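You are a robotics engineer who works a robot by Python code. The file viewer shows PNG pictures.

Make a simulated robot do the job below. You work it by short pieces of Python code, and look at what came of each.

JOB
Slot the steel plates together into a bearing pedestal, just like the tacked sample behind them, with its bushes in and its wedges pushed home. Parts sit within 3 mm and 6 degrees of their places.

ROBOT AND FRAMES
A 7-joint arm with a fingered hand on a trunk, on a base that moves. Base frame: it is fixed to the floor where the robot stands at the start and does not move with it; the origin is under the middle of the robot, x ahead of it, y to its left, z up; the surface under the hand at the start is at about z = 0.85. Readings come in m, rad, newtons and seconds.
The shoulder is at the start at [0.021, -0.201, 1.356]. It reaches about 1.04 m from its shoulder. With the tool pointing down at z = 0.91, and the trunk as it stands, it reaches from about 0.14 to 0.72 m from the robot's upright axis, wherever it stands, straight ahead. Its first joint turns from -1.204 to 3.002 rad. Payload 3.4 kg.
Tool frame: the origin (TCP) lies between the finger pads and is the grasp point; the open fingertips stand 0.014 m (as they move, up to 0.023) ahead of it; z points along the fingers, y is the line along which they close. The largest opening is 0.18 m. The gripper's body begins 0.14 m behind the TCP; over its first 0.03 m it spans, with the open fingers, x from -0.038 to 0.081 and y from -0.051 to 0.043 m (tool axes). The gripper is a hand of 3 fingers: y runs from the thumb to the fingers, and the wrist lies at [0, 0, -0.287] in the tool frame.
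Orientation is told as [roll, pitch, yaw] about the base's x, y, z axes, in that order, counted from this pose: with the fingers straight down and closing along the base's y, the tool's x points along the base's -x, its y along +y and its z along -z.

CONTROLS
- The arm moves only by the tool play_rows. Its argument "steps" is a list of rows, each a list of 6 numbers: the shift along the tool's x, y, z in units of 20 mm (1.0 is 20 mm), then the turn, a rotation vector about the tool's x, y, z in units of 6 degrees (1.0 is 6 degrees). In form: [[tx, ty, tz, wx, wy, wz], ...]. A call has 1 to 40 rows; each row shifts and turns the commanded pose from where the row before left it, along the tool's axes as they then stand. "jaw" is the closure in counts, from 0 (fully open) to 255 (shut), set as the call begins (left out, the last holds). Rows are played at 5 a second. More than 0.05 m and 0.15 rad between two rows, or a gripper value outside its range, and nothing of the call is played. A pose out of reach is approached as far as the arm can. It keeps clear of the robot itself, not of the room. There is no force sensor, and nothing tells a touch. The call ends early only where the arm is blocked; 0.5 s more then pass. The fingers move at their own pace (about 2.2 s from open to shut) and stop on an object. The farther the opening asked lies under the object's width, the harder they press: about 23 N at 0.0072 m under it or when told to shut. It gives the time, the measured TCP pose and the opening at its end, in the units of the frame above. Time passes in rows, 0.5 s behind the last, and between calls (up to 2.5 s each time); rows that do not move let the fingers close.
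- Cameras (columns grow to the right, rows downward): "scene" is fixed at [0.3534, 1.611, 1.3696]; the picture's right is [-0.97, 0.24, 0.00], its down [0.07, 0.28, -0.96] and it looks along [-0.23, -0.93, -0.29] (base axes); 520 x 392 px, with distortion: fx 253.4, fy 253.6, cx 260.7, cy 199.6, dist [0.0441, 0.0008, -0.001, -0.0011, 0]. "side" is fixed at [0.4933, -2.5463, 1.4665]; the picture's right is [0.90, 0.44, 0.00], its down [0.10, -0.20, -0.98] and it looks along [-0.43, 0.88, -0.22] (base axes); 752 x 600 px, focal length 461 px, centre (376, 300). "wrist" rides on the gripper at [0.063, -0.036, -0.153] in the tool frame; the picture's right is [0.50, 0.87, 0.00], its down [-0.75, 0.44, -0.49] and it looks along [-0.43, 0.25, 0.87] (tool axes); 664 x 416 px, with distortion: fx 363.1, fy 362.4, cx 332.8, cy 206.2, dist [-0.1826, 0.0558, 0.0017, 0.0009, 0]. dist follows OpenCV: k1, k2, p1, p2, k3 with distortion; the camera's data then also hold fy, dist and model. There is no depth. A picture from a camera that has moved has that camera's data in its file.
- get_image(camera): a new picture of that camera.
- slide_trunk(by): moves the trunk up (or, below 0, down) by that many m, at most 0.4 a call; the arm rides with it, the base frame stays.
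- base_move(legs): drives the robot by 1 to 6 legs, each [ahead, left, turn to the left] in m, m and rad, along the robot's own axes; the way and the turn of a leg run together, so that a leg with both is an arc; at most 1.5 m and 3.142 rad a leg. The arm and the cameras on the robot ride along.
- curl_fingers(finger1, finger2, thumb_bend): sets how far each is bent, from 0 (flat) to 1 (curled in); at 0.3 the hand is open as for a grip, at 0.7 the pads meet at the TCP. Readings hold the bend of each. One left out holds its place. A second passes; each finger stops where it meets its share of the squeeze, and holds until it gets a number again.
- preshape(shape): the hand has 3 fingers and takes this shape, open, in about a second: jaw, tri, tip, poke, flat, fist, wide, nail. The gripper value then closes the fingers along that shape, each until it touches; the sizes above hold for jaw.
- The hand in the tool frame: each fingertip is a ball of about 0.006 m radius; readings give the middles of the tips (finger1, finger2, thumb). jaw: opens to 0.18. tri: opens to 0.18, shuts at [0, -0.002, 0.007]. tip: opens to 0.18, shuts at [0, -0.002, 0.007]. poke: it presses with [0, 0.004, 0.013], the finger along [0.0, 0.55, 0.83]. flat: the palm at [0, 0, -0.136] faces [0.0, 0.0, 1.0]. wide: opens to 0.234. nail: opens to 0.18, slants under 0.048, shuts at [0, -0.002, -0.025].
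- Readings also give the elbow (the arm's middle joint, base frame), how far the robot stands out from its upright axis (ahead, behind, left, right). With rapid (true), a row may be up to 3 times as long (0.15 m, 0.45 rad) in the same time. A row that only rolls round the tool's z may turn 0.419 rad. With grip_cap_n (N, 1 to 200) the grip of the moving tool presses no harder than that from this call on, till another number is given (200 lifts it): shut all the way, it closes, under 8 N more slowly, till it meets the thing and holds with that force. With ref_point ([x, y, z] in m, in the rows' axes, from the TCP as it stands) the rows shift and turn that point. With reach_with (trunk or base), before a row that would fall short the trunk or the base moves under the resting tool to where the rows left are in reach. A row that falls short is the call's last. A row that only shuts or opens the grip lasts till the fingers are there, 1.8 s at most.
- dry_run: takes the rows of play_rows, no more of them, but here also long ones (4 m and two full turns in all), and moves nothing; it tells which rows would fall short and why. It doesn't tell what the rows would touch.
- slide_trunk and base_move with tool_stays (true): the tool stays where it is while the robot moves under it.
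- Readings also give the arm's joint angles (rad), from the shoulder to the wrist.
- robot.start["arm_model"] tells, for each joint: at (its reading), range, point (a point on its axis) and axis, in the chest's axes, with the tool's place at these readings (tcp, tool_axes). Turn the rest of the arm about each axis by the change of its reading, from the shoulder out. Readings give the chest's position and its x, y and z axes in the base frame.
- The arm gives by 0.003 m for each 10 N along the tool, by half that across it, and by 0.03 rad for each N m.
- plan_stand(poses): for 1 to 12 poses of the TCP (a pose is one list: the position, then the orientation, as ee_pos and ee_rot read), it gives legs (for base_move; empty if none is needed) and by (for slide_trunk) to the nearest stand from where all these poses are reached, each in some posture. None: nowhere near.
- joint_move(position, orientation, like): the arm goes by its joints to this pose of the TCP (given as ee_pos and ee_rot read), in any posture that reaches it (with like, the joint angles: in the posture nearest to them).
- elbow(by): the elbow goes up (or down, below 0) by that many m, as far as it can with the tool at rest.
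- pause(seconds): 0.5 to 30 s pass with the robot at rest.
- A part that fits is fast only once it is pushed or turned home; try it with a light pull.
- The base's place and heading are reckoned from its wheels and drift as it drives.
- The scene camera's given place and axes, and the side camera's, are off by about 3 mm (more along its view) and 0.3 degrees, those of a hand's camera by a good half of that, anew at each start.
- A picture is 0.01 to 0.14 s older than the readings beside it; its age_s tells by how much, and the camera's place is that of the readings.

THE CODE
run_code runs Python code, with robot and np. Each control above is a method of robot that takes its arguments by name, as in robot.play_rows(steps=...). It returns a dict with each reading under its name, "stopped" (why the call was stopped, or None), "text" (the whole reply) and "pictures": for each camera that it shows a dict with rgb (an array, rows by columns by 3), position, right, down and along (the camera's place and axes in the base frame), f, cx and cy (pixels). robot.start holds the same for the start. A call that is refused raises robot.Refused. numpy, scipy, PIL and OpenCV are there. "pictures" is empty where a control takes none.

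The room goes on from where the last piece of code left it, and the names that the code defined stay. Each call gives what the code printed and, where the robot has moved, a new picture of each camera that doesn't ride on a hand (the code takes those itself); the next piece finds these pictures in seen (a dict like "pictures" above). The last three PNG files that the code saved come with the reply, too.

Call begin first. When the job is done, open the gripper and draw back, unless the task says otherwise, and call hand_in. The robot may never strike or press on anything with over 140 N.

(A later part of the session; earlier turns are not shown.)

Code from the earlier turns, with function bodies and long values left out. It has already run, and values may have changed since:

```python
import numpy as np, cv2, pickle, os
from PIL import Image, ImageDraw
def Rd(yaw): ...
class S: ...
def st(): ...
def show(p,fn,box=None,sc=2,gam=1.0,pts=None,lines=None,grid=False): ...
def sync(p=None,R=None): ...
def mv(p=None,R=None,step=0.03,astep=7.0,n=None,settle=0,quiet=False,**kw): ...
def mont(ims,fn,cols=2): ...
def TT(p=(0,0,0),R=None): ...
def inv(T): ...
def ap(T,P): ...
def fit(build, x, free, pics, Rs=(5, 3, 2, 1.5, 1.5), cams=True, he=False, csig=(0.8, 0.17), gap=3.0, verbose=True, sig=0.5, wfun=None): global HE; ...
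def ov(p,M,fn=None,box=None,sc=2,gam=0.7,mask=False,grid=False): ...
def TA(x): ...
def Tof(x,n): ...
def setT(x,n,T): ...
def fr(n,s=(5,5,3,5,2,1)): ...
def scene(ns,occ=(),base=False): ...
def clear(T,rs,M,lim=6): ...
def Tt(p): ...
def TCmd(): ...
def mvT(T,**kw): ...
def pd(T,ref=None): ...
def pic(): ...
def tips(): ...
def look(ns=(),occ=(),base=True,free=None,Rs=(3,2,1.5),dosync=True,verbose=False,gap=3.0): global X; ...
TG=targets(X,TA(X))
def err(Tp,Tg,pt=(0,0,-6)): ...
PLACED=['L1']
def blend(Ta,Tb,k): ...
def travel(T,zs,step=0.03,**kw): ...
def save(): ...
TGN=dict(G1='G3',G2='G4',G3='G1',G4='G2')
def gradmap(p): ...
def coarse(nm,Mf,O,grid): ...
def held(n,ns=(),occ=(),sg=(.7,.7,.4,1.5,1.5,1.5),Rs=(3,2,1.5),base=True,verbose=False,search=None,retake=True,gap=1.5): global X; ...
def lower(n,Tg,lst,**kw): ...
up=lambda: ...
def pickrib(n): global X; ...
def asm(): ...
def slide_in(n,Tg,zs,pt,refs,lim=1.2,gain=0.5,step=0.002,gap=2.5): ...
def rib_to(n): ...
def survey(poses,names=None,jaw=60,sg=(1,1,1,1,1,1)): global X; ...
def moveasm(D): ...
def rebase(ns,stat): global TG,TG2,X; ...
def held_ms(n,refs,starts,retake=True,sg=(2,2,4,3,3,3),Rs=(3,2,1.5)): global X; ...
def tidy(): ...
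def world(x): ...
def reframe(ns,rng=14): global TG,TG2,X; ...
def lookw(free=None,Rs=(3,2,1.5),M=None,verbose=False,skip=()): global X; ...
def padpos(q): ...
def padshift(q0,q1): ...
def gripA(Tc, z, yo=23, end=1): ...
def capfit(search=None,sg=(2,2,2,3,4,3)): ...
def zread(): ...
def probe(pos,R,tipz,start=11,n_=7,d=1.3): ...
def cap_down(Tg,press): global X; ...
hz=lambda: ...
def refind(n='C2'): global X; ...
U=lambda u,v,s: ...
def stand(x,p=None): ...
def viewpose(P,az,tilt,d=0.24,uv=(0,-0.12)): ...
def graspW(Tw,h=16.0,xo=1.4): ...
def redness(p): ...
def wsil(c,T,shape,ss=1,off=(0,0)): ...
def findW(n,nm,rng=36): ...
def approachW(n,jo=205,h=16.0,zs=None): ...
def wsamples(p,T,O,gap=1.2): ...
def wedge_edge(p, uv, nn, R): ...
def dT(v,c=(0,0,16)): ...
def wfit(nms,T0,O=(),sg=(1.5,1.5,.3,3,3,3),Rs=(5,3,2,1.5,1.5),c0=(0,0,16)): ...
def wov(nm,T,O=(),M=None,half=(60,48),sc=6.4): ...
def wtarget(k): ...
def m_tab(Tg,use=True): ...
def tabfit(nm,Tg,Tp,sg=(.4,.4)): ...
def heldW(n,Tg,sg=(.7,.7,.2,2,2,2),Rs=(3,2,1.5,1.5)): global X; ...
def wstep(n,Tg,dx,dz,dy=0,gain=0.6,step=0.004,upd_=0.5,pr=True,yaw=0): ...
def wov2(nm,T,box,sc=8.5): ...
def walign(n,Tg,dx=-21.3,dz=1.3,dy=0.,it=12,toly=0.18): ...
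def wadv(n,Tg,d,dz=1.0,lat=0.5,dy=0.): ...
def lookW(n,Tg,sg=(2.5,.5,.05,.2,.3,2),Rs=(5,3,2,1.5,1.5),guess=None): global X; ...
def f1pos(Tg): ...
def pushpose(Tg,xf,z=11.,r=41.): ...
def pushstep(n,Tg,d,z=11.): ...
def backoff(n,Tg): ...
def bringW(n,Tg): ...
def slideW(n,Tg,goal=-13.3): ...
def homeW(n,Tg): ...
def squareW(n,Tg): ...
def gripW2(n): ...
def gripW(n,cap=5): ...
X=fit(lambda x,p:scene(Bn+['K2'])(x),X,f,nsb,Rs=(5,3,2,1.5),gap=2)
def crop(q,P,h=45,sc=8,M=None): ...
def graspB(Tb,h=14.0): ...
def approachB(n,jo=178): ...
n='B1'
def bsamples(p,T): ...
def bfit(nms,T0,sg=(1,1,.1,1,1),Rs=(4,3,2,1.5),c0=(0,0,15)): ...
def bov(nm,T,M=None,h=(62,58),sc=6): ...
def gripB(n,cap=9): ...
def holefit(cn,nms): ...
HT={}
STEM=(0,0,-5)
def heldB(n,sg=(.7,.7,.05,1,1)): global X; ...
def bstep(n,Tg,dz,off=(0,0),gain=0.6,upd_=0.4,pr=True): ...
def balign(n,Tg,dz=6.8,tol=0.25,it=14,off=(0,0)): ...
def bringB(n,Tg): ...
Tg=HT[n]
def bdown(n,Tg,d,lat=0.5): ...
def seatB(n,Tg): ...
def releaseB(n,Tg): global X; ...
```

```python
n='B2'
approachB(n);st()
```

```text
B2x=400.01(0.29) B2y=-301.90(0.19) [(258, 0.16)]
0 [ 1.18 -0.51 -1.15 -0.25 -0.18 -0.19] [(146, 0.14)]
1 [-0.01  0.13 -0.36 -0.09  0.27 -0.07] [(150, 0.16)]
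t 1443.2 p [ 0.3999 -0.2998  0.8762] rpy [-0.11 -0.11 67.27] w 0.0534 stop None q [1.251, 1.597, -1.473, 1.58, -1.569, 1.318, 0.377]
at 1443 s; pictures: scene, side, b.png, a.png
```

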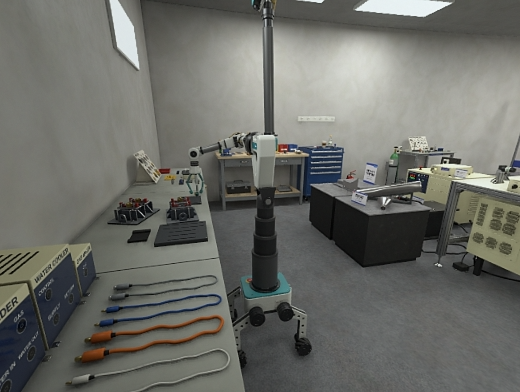

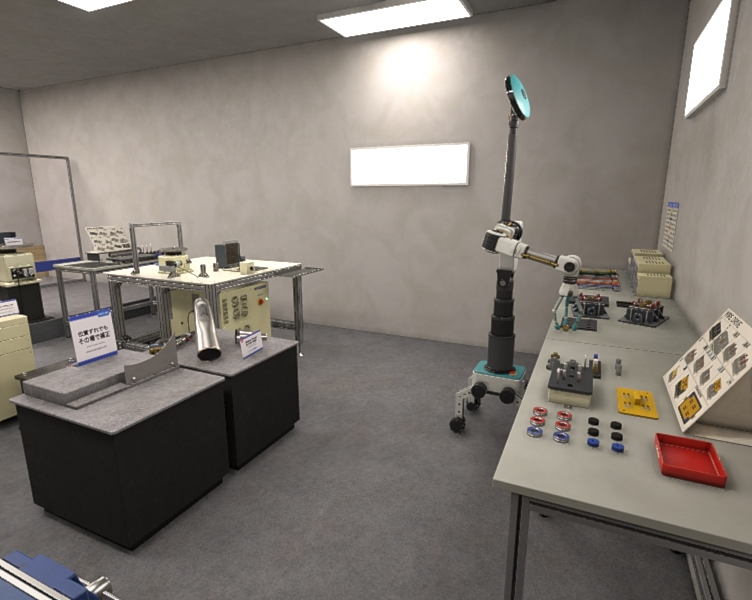

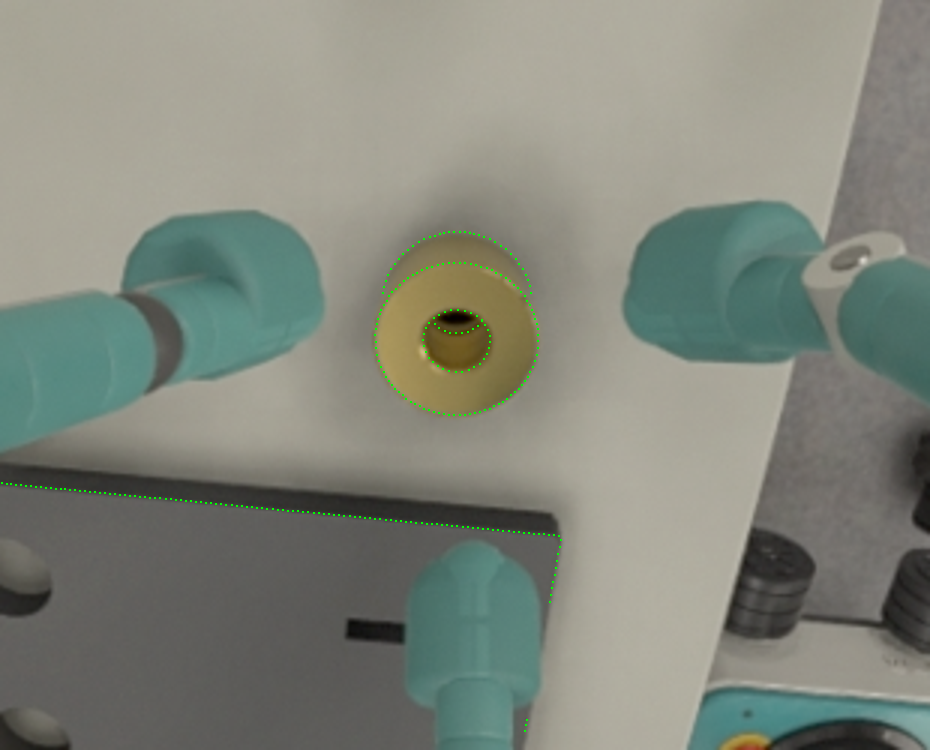

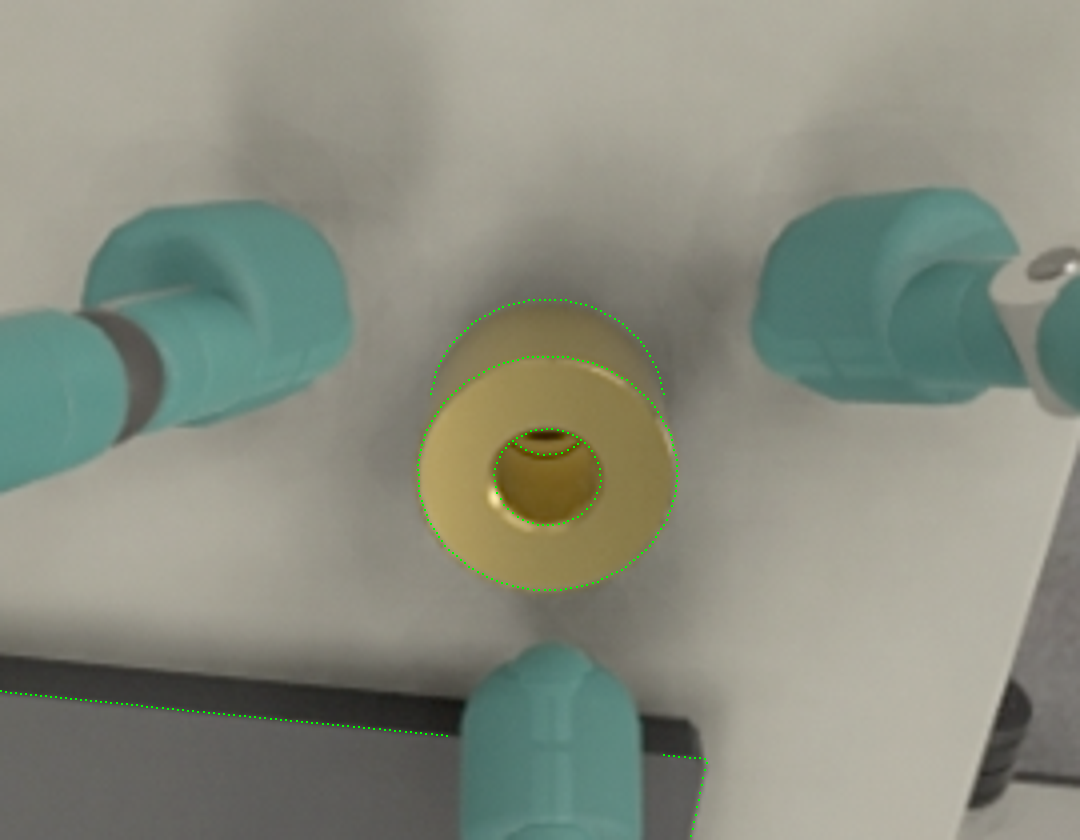

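```python
gripB(n)
```

```text
before [ 0.06  2.19 -0.    0.   -0.   -0.36] (162, 0.18)
 tilt bias [ 0.04  0.05 -0.02  0.63 -0.98 -0.43] [0.05 0.06 0.1  0.35 0.4  0.   0.08]
[[15.9, 10.1, 7.7], [-15.5, 9.1, 7.5], [0.6, -16.5, 7.1]]
gripped [-1.13  0.76 -0.01  0.35 -1.16 -0.34] (101, 0.11)
lifted [ 0.24 -0.47 -0.05  1.54 -0.66 -0.42] (103, 0.14) [[15.6, 8.0, 6.9], [-15.5, 9.1, 7.5], [-0.1, -17.8, 7.0]] [-0.94 -1.26  8.68  2.12 -1.75  0.07]
lifted [ 0.37  0.41 -0.03 -0.67  0.98 -0.43] (103, 0.09) [[15.6, 8.0, 6.9], [-16.2, 8.2, 6.6], [-0.1, -17.8, 7.0]] [-0.92 -0.09 23.28  1.58 -0.76  0.16]
at 1451 s; pictures: scene, side, a.png
```

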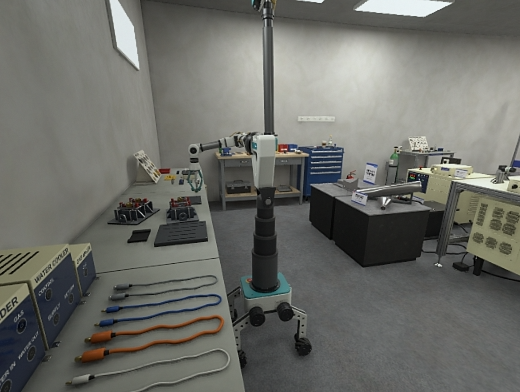

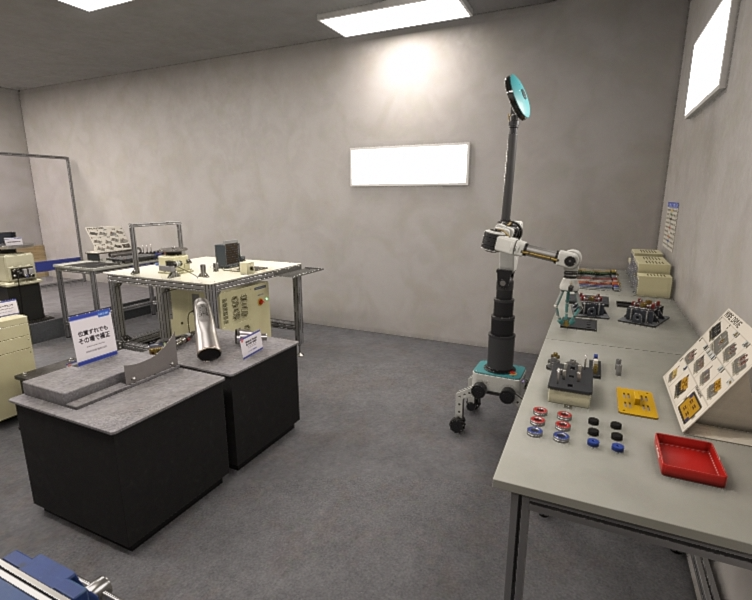

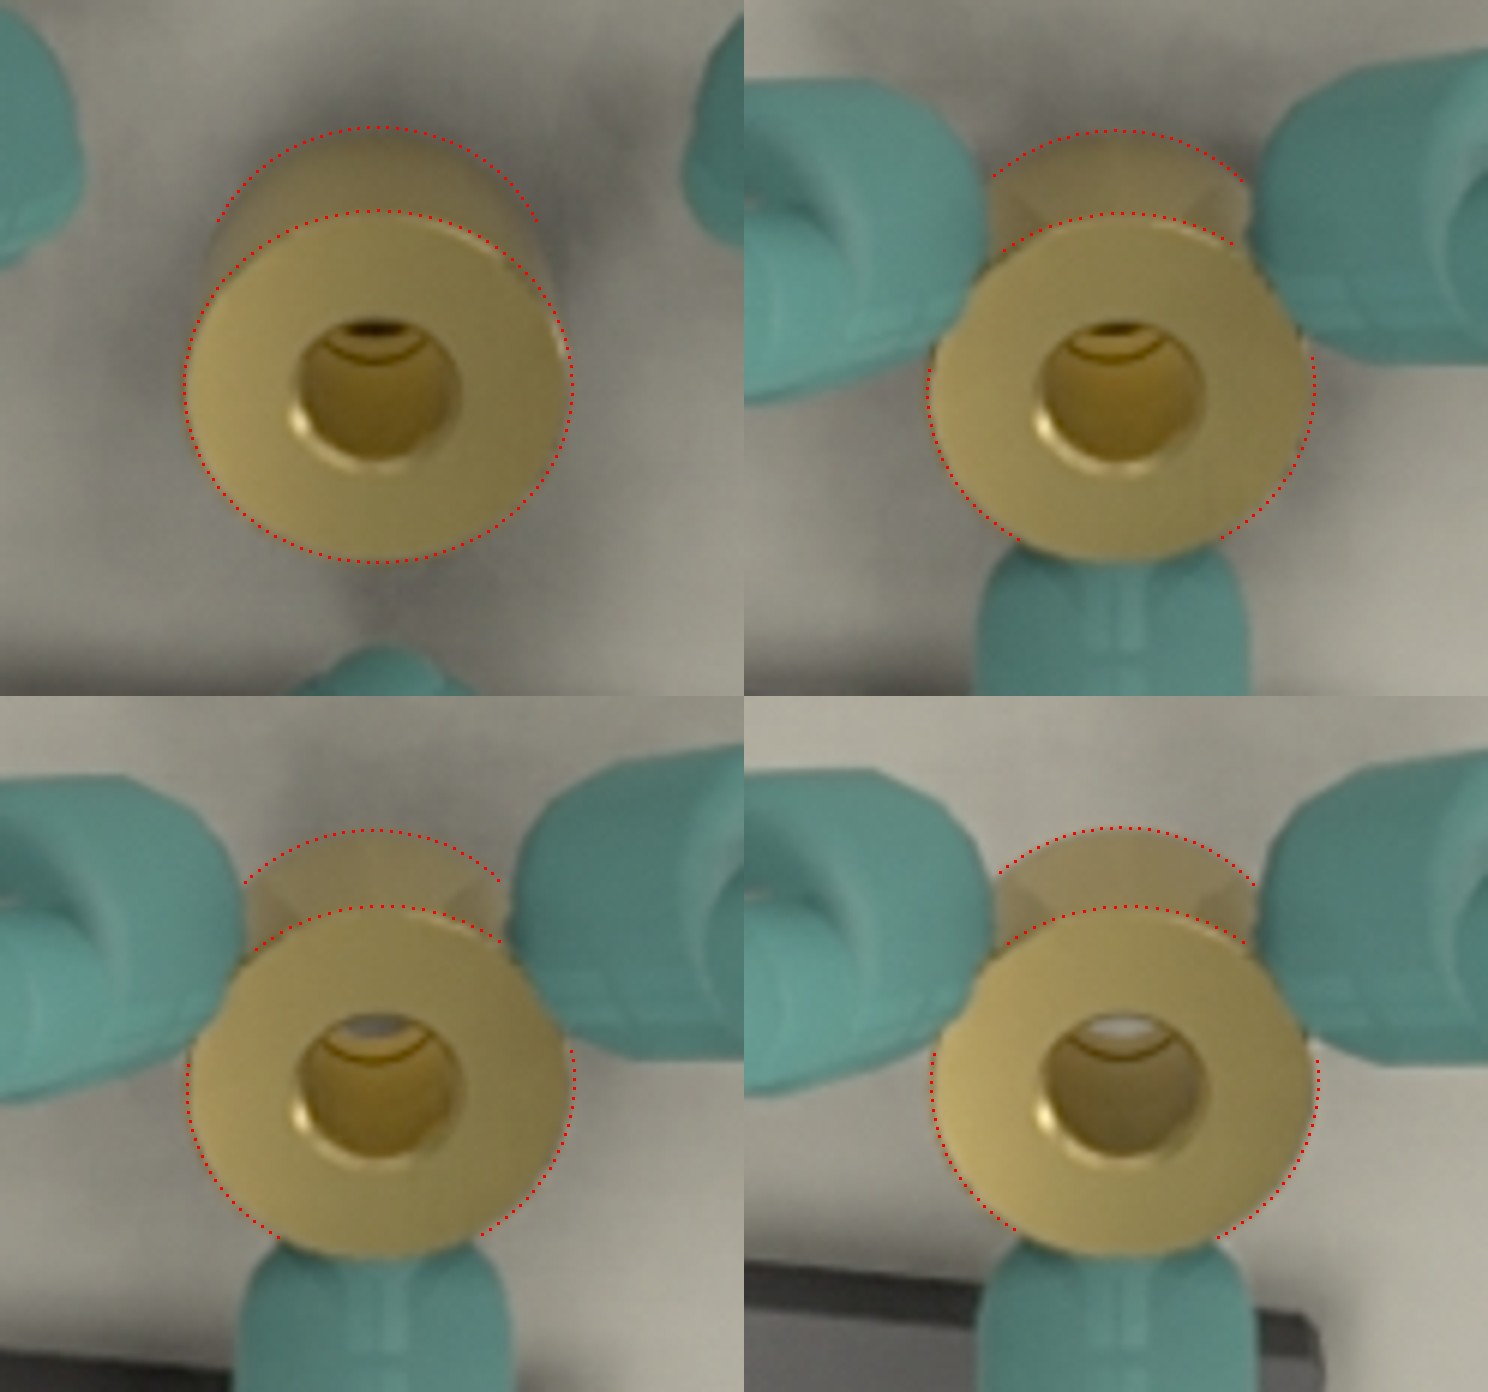

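```python
H0=S.H.copy();vs=[]
for i in range(3):
    mv(settle=6,quiet=True);d=lookw(skip=[n])
    Tp=bfit(d,Tt(d)@H0,sg=(1,1,.5,2,2));print(S.wv,S.ws,tips());vs.append(S.wv)
if np.abs(vs[-1]-vs[-2])[:3].max()<0.2:
    Tg=HT[n];ok=bringB(n,Tg)
```

```text
[ 0.05 -0.08 -0.2   0.18  0.16 -0.39] (103, 0.09) [[15.6, 8.0, 6.9], [-16.2, 8.2, 6.6], [-0.1, -17.8, 7.0]]
[ 0.05 -0.07 -0.21  0.16  0.06 -0.39] (101, 0.08) [[15.6, 8.0, 6.9], [-16.2, 8.2, 6.6], [-0.1, -17.8, 7.0]]
[ 0.05 -0.07 -0.21  0.17  0.12 -0.39] (103, 0.08) [[15.6, 8.0, 6.9], [-16.2, 8.2, 6.6], [-0.1, -17.8, 7.0]]
 stem [ 1.09  1.13 30.88 -0.61  0.69 -0.05] dH [ 0.32 -0.08 -0.   -0.3   0.29 -0.28] (87, 0.15) [(670, 0.29)]
 stem [-0.55 -0.88 20.64 -0.09  0.2  -0.07] dH [ 0.16 -0.09 -0.   -0.05  0.31 -0.36] (95, 0.11) [(730, 0.33)]
 stem [ 1.83 -0.14  9.81 -0.29  0.43 -0.03] dH [ 0.08 -0.1  -0.   -0.25  0.41 -0.35] (97, 0.08) [(749, 0.31)]
 aligned 9 [-0.11 -0.17  6.53 -0.04 -0.07 -0.02] [-0.06  0.08 -0.    0.24 -0.02 -0.37] [(775, 0.34)]
at 1476 s; pictures: scene, side, a.png
```

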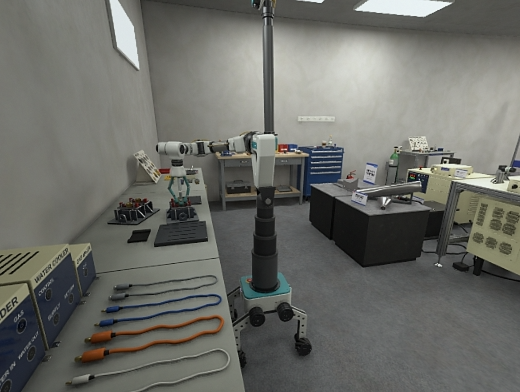

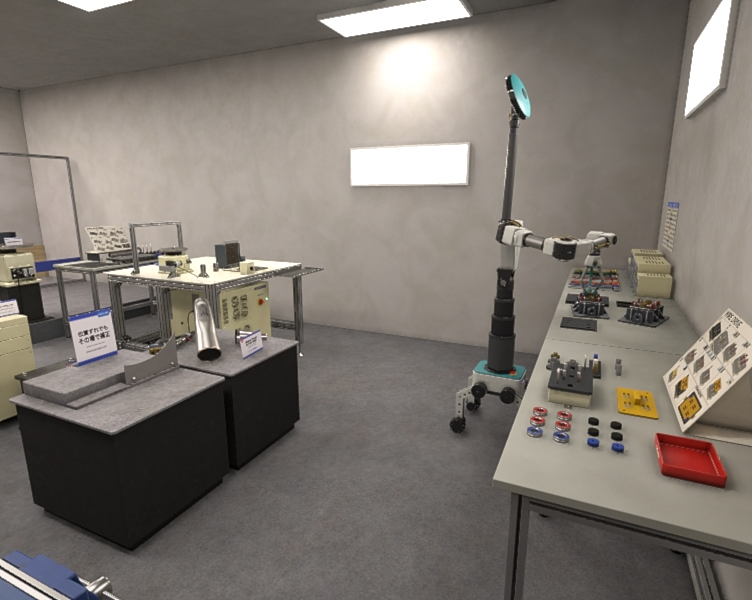

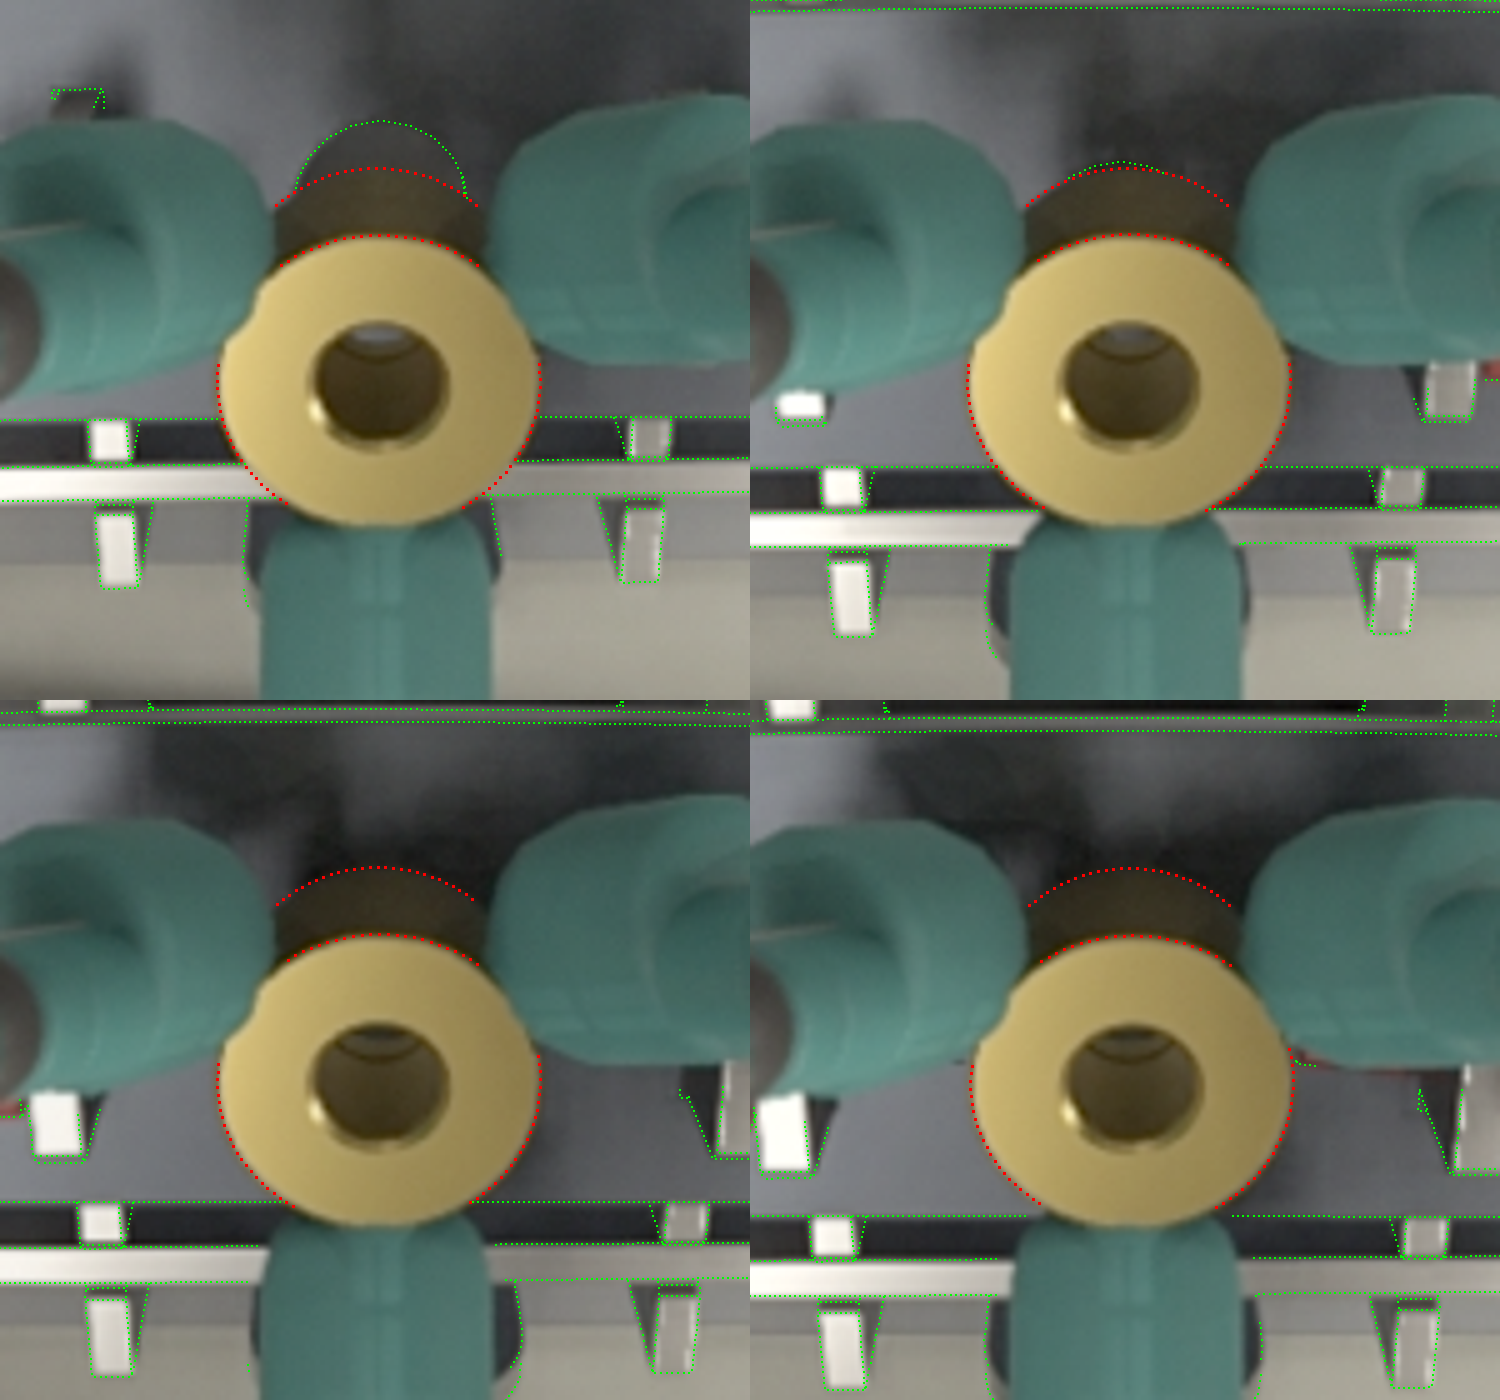

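```python
ok=seatB(n,Tg);print(ok)
```

```text
down 3.0 [ 0.61 -0.    3.16 -0.01 -0.18 -0.  ] hand [ 0.61 -0.21  3.42] dH [-0.07  0.15 -0.26  0.17 -0.17 -0.32] dev [-0.27 -0.63  0.11] [[15.6, 8.0, 6.9], [-15.8, 8.8, 6.5], [-0.1, -17.8, 7.0]]
 down 2.5 [ 0.06  0.4   0.34 -0.04 -0.02 -0.01] hand [0.2  0.35 0.66] dH [-0.15 -0.01 -0.31  0.15 -0.   -0.29] dev [-0.33  0.45  0.26] [[15.6, 8.0, 6.9], [-16.2, 10.3, 6.5], [-0.1, -17.8, 7.0]]
 down 0.94 [ 0.03 -0.06 -0.08  0.24 -0.12 -0.  ] hand [ 0.15 -0.25  0.23] dH [-0.16  0.05 -0.31  0.39 -0.11 -0.28] dev [ 0.45 -0.26 -0.5 ] [[15.6, 8.0, 6.9], [-16.2, 10.3, 6.5], [-0.1, -17.8, 7.0]]
True
at 1479 s; pictures: scene, side, a.png
```

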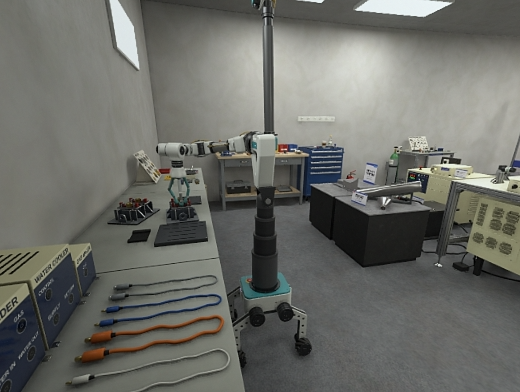

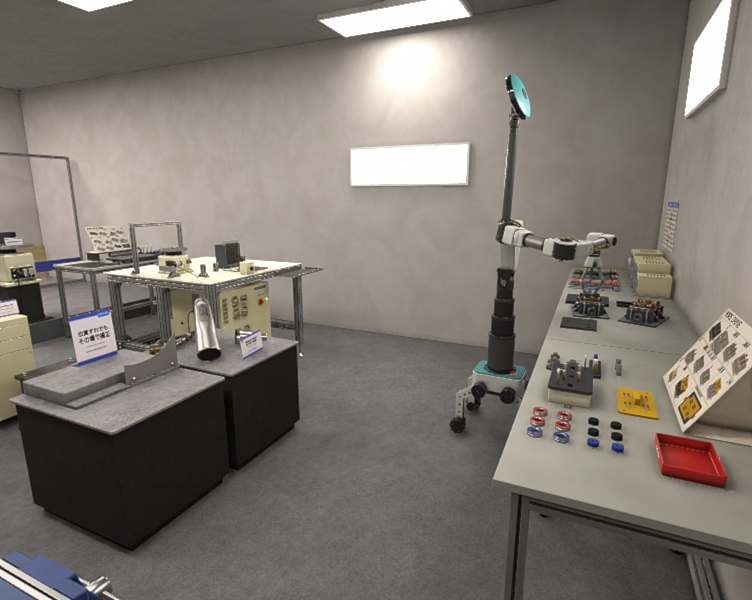

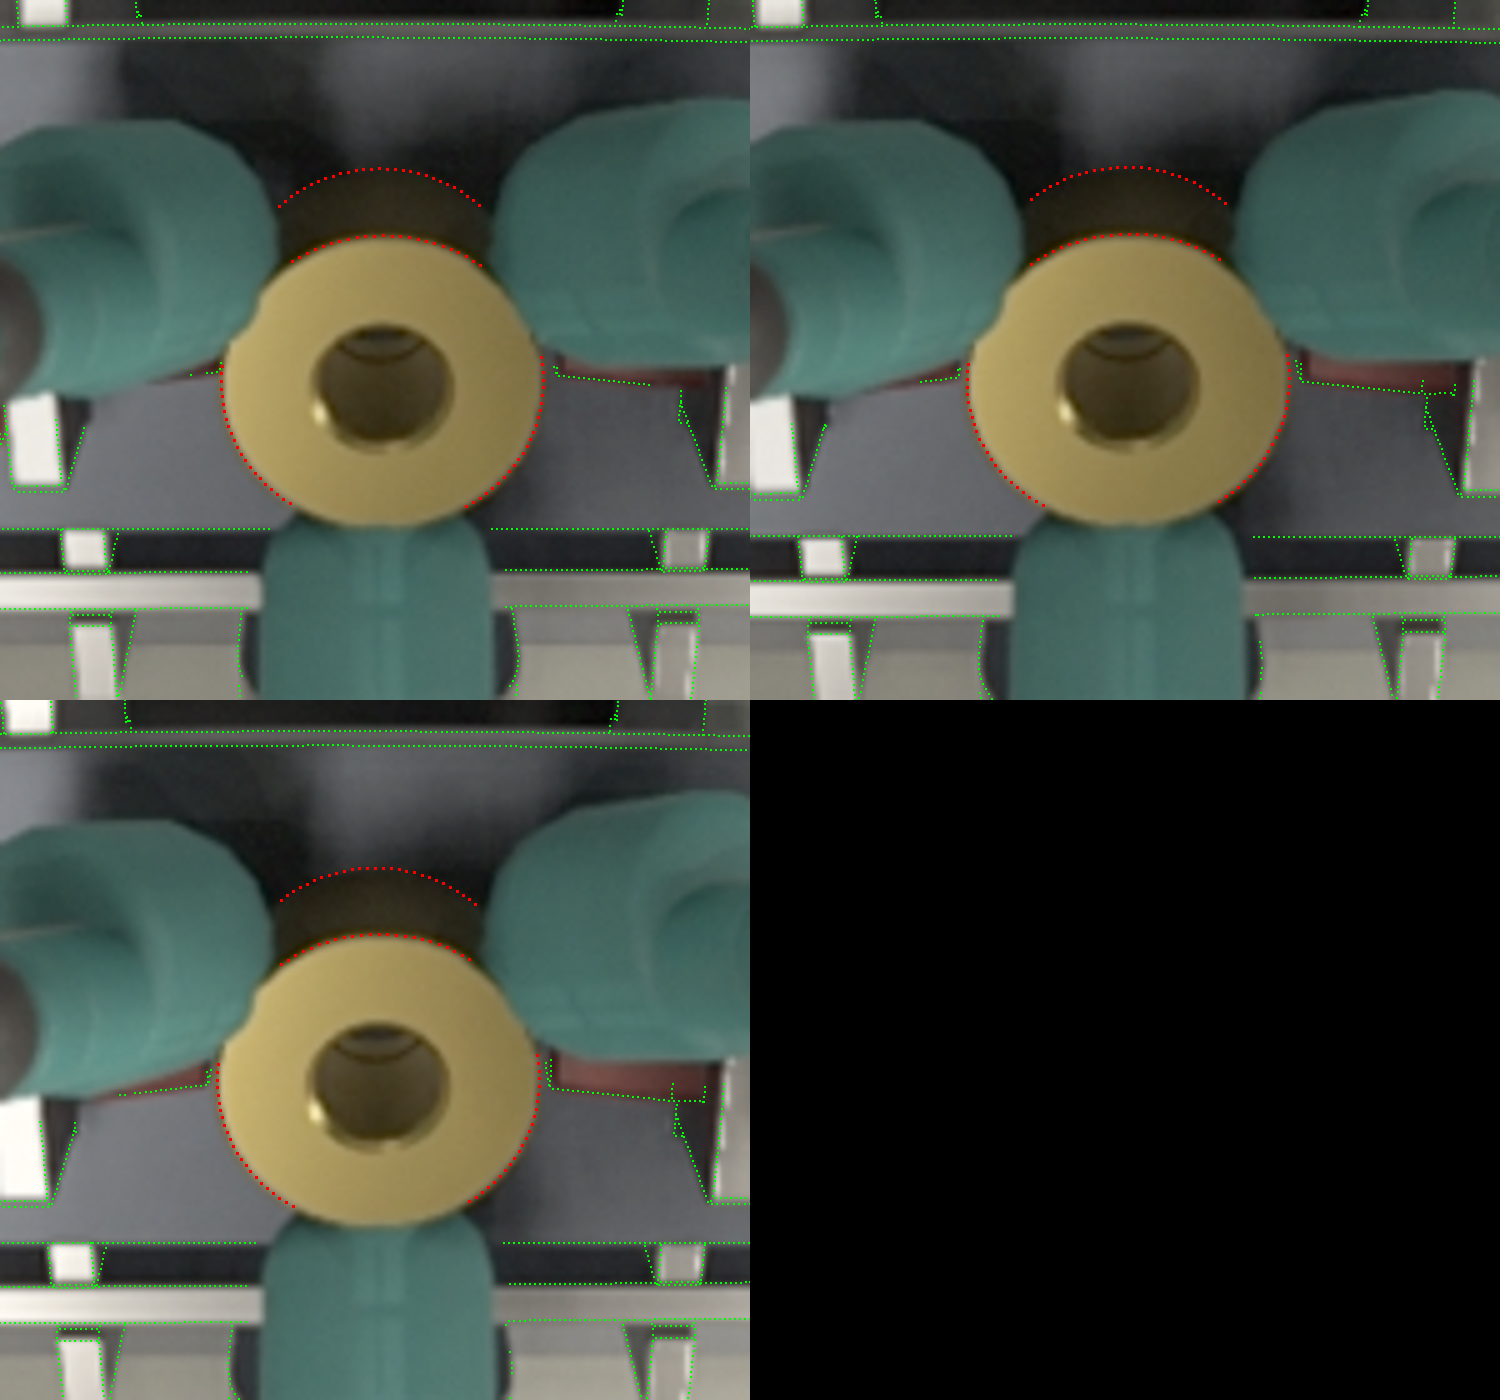

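```python
e=bdown(n,Tg,0.8,lat=0.3)
releaseB(n,Tg)
print(PLACED)
```

```text
down 0.8 [ 0.5  -0.06 -0.47 -0.04 -0.03 -0.01] hand [ 0.47 -0.35 -0.25] dH [ 0.03  0.23 -0.21  0.17 -0.01 -0.29] dev [-0.05 -0.39 -0.32] [[15.6, 8.0, 6.9], [-15.8, 9.1, 6.2], [-0.1, -17.8, 7.0]]
[[19.3, 11.4, 6.6], [-18.6, 10.9, 7.3], [0.0, -23.5, 7.2]]
bush [ 0.23 -0.02 -0.6   0.82  0.02  0.  ] (304, 0.08) [0.04 0.23 0.66 0.36 0.33 0.   0.13]
['L1', 'L2', 'G1', 'G2', 'G3', 'G4', 'S1', 'S2', 'R1', 'R2', 'R3', 'C1', 'C2', 'W1', 'W2', 'W3', 'W4', 'B1', 'B2']
at 1486 s; pictures: scene, side, b.png
```

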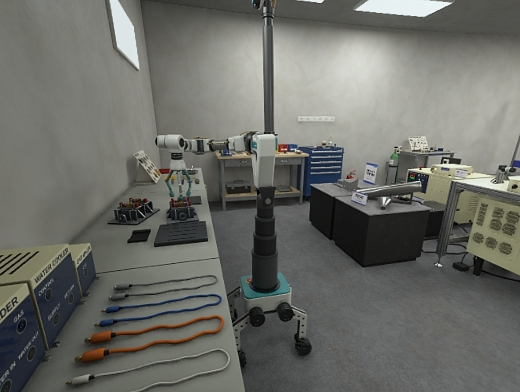

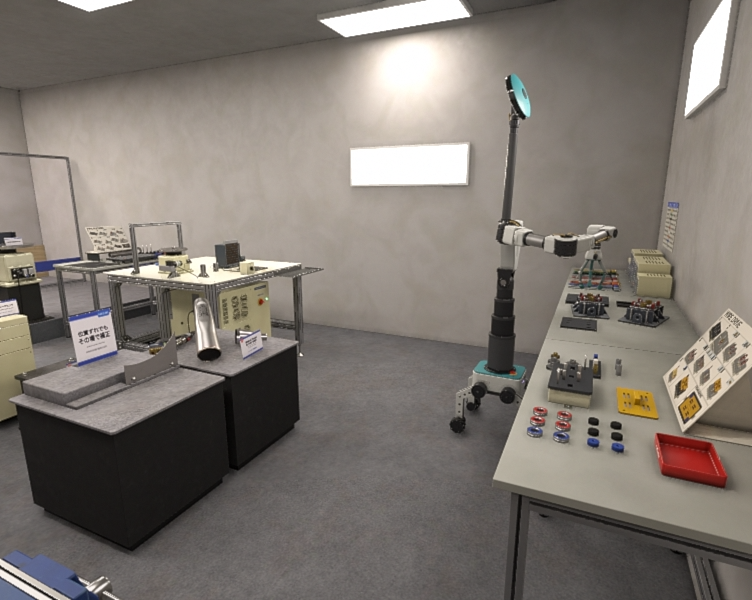

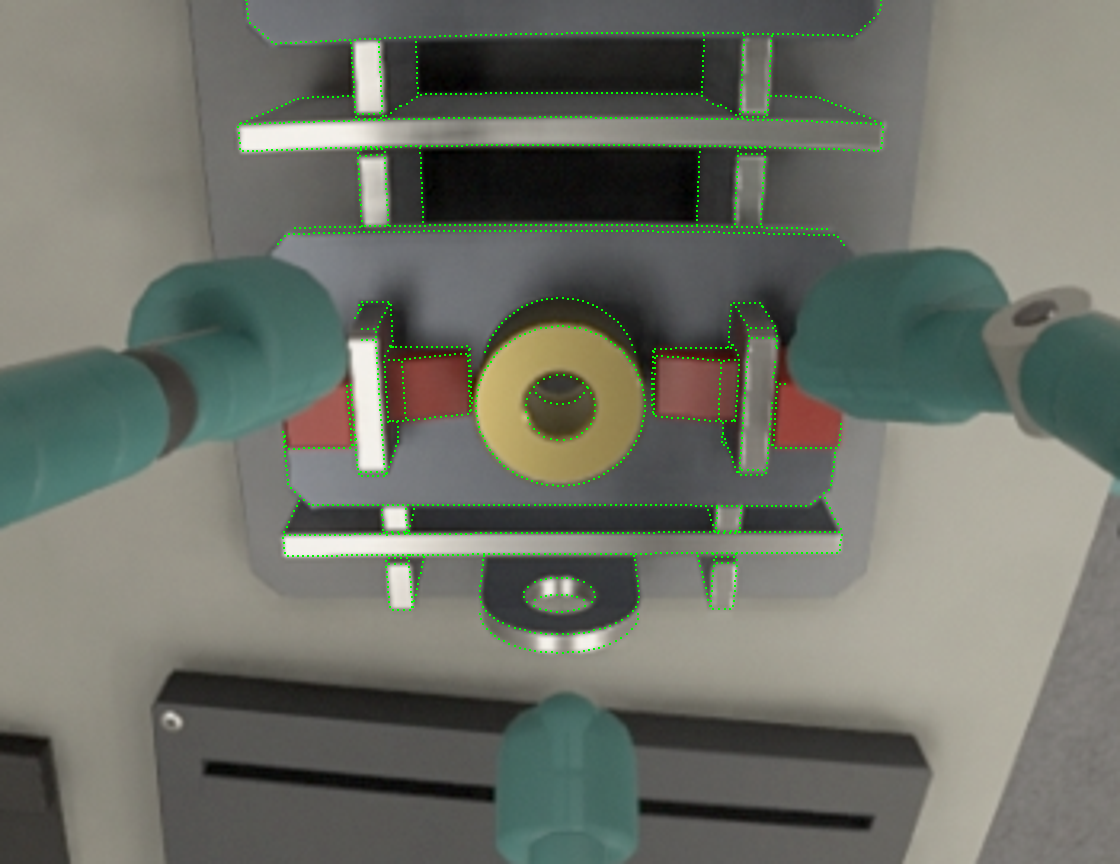

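```python
mv([S.cp[0],S.cp[1],1.06],jaw=30,settle=3,quiet=True)
A=TA(X);Z=Tof(X,'Z');print(pd(A),pd(Z))
ya=np.degrees(np.arctan2(A[1,0],A[0,0]));yz=np.degrees(np.arctan2(Z[1,0],Z[0,0]))
VA=[];VZ=[]
def shoot(F,yaw0,az,tilt,d_,out,z=0.05,uv=(0,-0.05)):
    pp,R=viewpose(ap(F,np.array([0,0,z])),yaw0+az,tilt,d_,uv=uv)
    cl=clear(TT(pp,R),85,world(X),25)
    if cl: print('too close',az,cl);return
    try: travel(TT(pp,R),1.07)
    except AssertionError: return
    mv(settle=4,quiet=True);q=lookw();out.append((az,tilt,q));print(az,tilt,q,S.stats,S.dev[:3])
for az,tilt,d_ in [(90,25,0.34),(35,22,0.33),(0,-10,0.32),(135,15,0.33),(180,15,0.32),(235,10,0.33),(270,5,0.34)]:
    shoot(A,ya,az,tilt,d_,VA)
mont([show(q,None,(110,30,560,350),1.75,0.7) for _,_,q in VA[:4]],'a.png')
mont([show(q,None,(110,30,560,350),1.75,0.7) for _,_,q in VA[4:]] or [Image.new('RGB',(9,9))],'b.png')
```

```text
[482.26 132.85 857.58   0.     0.     7.39] [737.91  90.4  857.84   0.     0.   -18.75]
90 25 p642 [(1471, 0.29)] [ 1.74 -0.95 -0.98]
35 22 p643 [(1911, 0.28)] [0.06 1.26 0.61]
0 -10 p644 [(1877, 0.29)] [0.15 0.74 1.2 ]
135 15 p645 [(1443, 0.27)] [ 0.75 -0.89 -0.91]
180 15 p646 [(1390, 0.31)] [-0.65 -0.82  0.86]
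235 10 p647 [(1804, 0.3)] [-0.66  0.63  1.03]
270 5 p648 [(1718, 0.29)] [-1.29 -2.46 -0.65]
at 1527 s; pictures: scene, side, a.png, b.png
```

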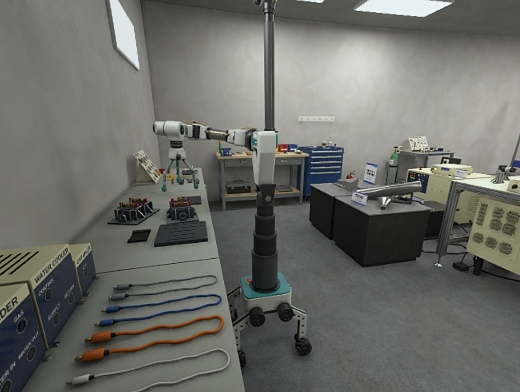

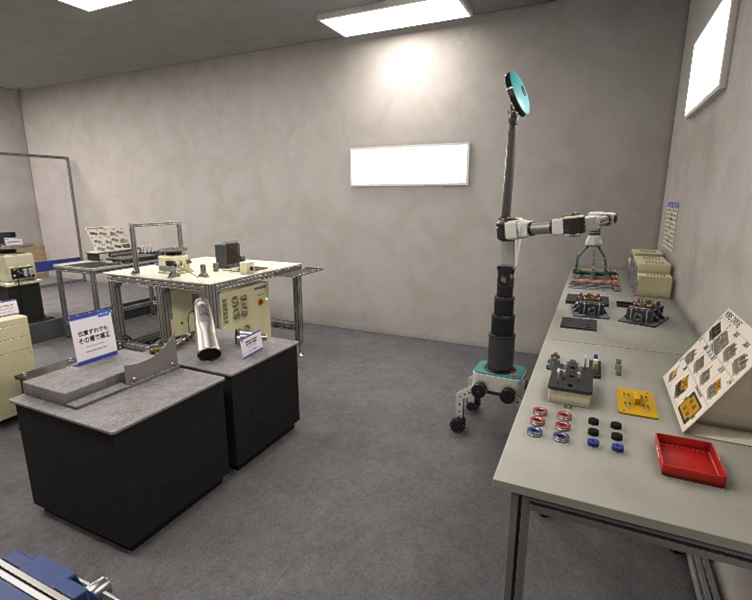

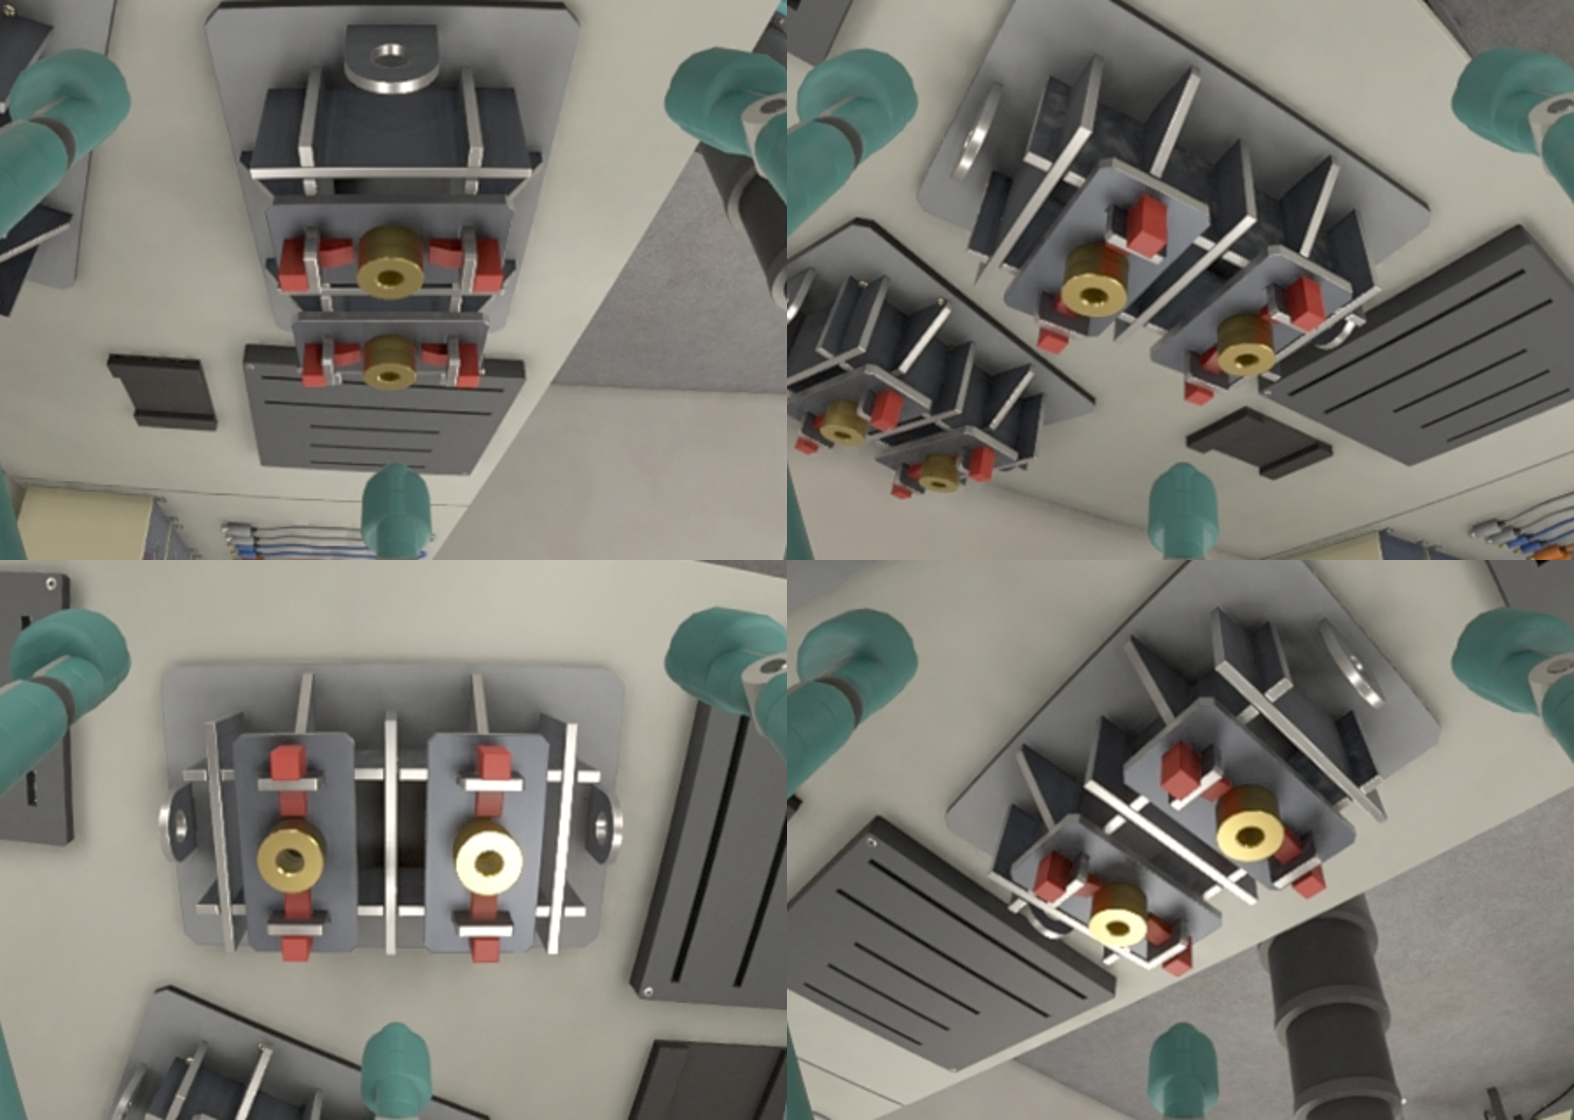

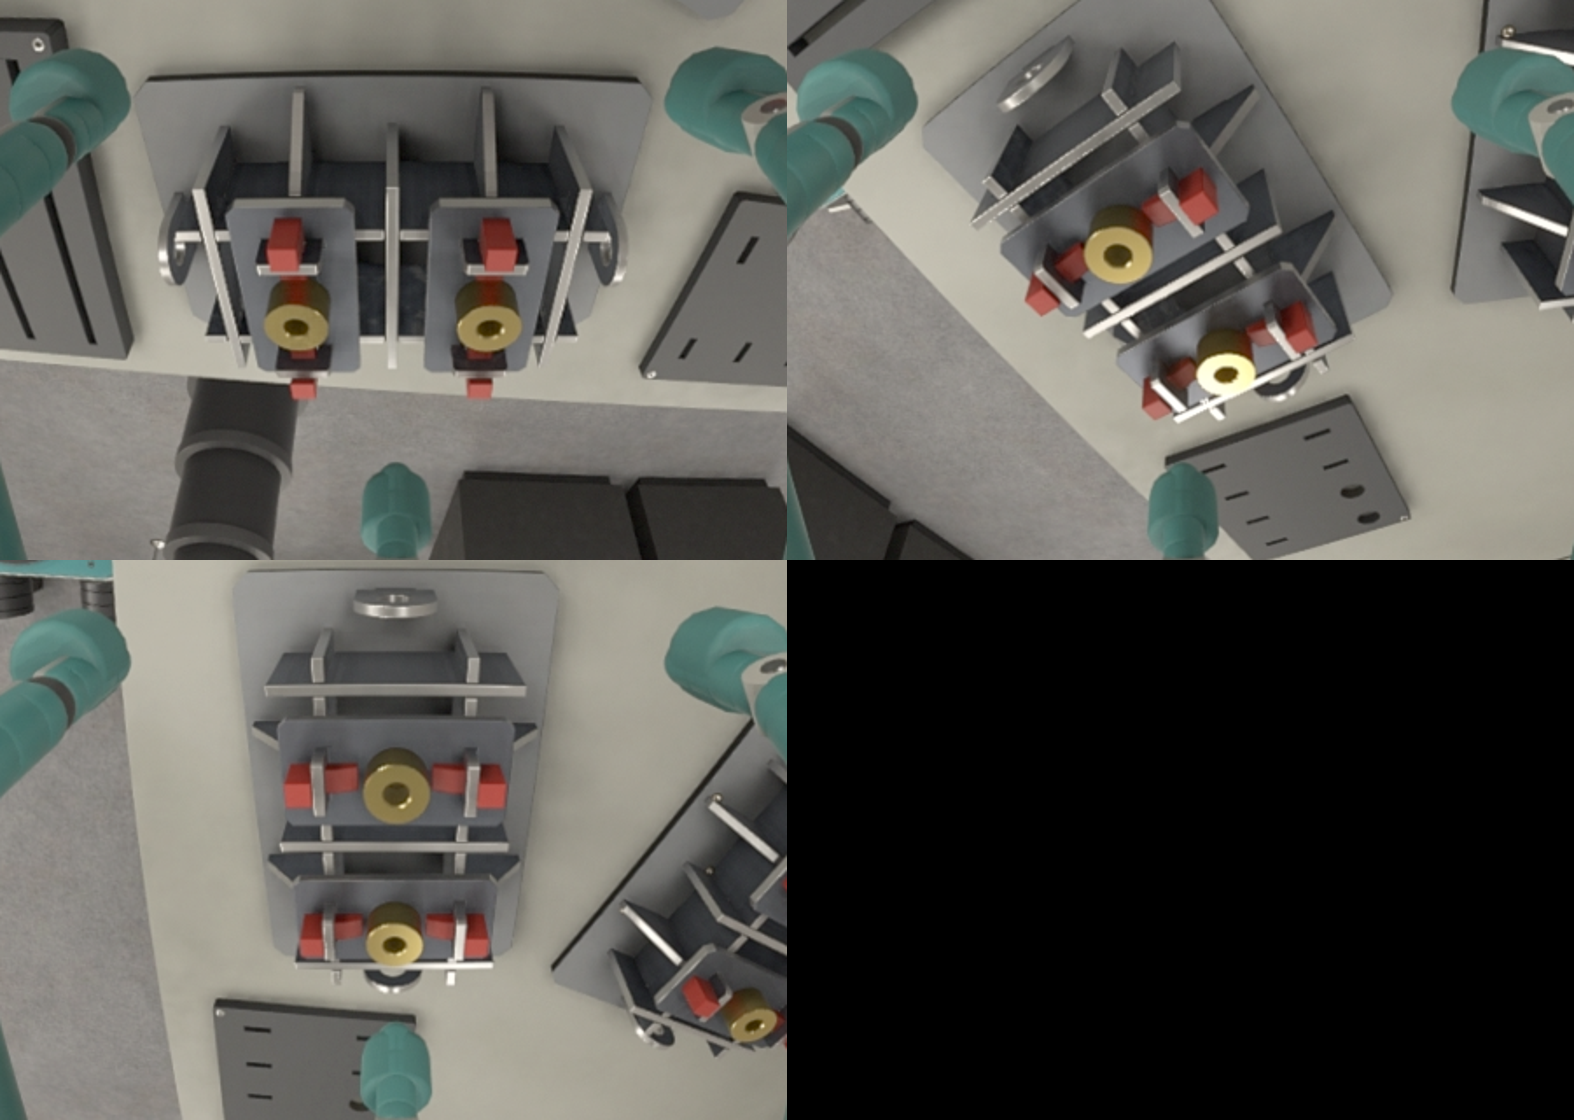

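```python
mv([0.52,0.12,1.09],Rd(150),quiet=True);mv([0.52,0.10,1.09],Rd(60),quiet=True)
for az,tilt,d_ in [(90,25,0.34),(35,22,0.33),(0,-10,0.32),(135,15,0.33)]:
    shoot(Z,yz,az,tilt,d_,VZ)
mont([show(q,None,(110,30,560,350),1.75,0.7) for _,_,q in VZ],'a.png')
qa=[q for _,_,q in VA];qz=[q for _,_,q in VZ]
print('mine: x y z mm, rotation deg, against nominal places on the base plate')
XA=dict(X)
for m in PLACED:
    x=fit(scene([m],[k for k in PLACED if k!=m]),XA,fr(m,(1.5,1.5,1.5,1.5 if m[0]!='B' else 0,1.5,1.5)),qa,Rs=(3,2,1.5),verbose=False,gap=3,cams=False)
    print(m,err(Tof(x,m),TG[TGN.get(m,m)],(0,0,0)),sum(s_[0] for s_ in S.stats))
```

```text
90 25 p649 [(1524, 0.27)] [-0.62 -1.77  0.87]
35 22 p650 [(1193, 0.27)] [ 0.71  0.53 -1.04]
0 -10 p651 [(1217, 0.27)] [-1.02 -0.58  0.14]
NOT [ 0.7853 -0.0102  1.07  ] would fall short: row 11, 12, 13, 14, 15, 16, 18 (row 11: joint 4 at its end (1 is at the shoulder); short by 0.009 m and 0.14 rad; no clear posture r
mine: x y z mm, rotation deg, against nominal places on the base plate
L1 [-0.26 -0.3  -0.3  -0.12  0.01 -0.14] 329
L2 [ 0.1  -0.21 -0.21  0.08  0.15 -0.25] 230
G1 [ 0.01 -0.07 -0.06 -0.08  0.18  0.28] 172
G2 [ 0.3  -0.47 -0.07 -0.22 -0.01  0.11] 181
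G3 [-0.12 -0.6  -0.2  -0.46 -0.06  0.46] 133
G4 [-0.28 -0.72 -0.19 -0.23 -0.23  0.54] 120
S1 [ 0.4   0.04 -0.2   0.01 -0.01  0.02] 976
S2 [ 0.31 -0.03 -0.14 -0.15 -0.07 -0.01] 985
R1 [-0.01  0.25 -0.56 -0.17 -0.2  -0.  ] 649
R2 [ 0.11  0.33 -0.56 -0.13 -0.01  0.29] 773
R3 [ 0.03  0.18 -0.49 -0.1  -0.11 -0.01] 679
C1 [ 0.34  0.49 -0.32  0.59 -0.22  0.43] 959
C2 [ 0.29 -0.05 -0.13  0.61 -0.19 -0.12] 947
W1 [ 0.5   0.17 -0.02  0.02 -0.4   0.28] 234
W2 [ 0.34  0.45 -0.04 -0.32 -0.29  0.59] 222
W3 [ 0.68 -0.26  0.14 -0.09 -0.12 -0.09] 244
W4 [ 0.65 -0.52  0.11  0.38 -0.09 -0.  ] 243
B1 [-0.13  0.12 -0.47  0.4   0.06  0.06] 271
B2 [ 0.47 -0.1  -0.42  0.13 -0.05  0.06] 273
at 1551 s; pictures: scene, side, a.png
```

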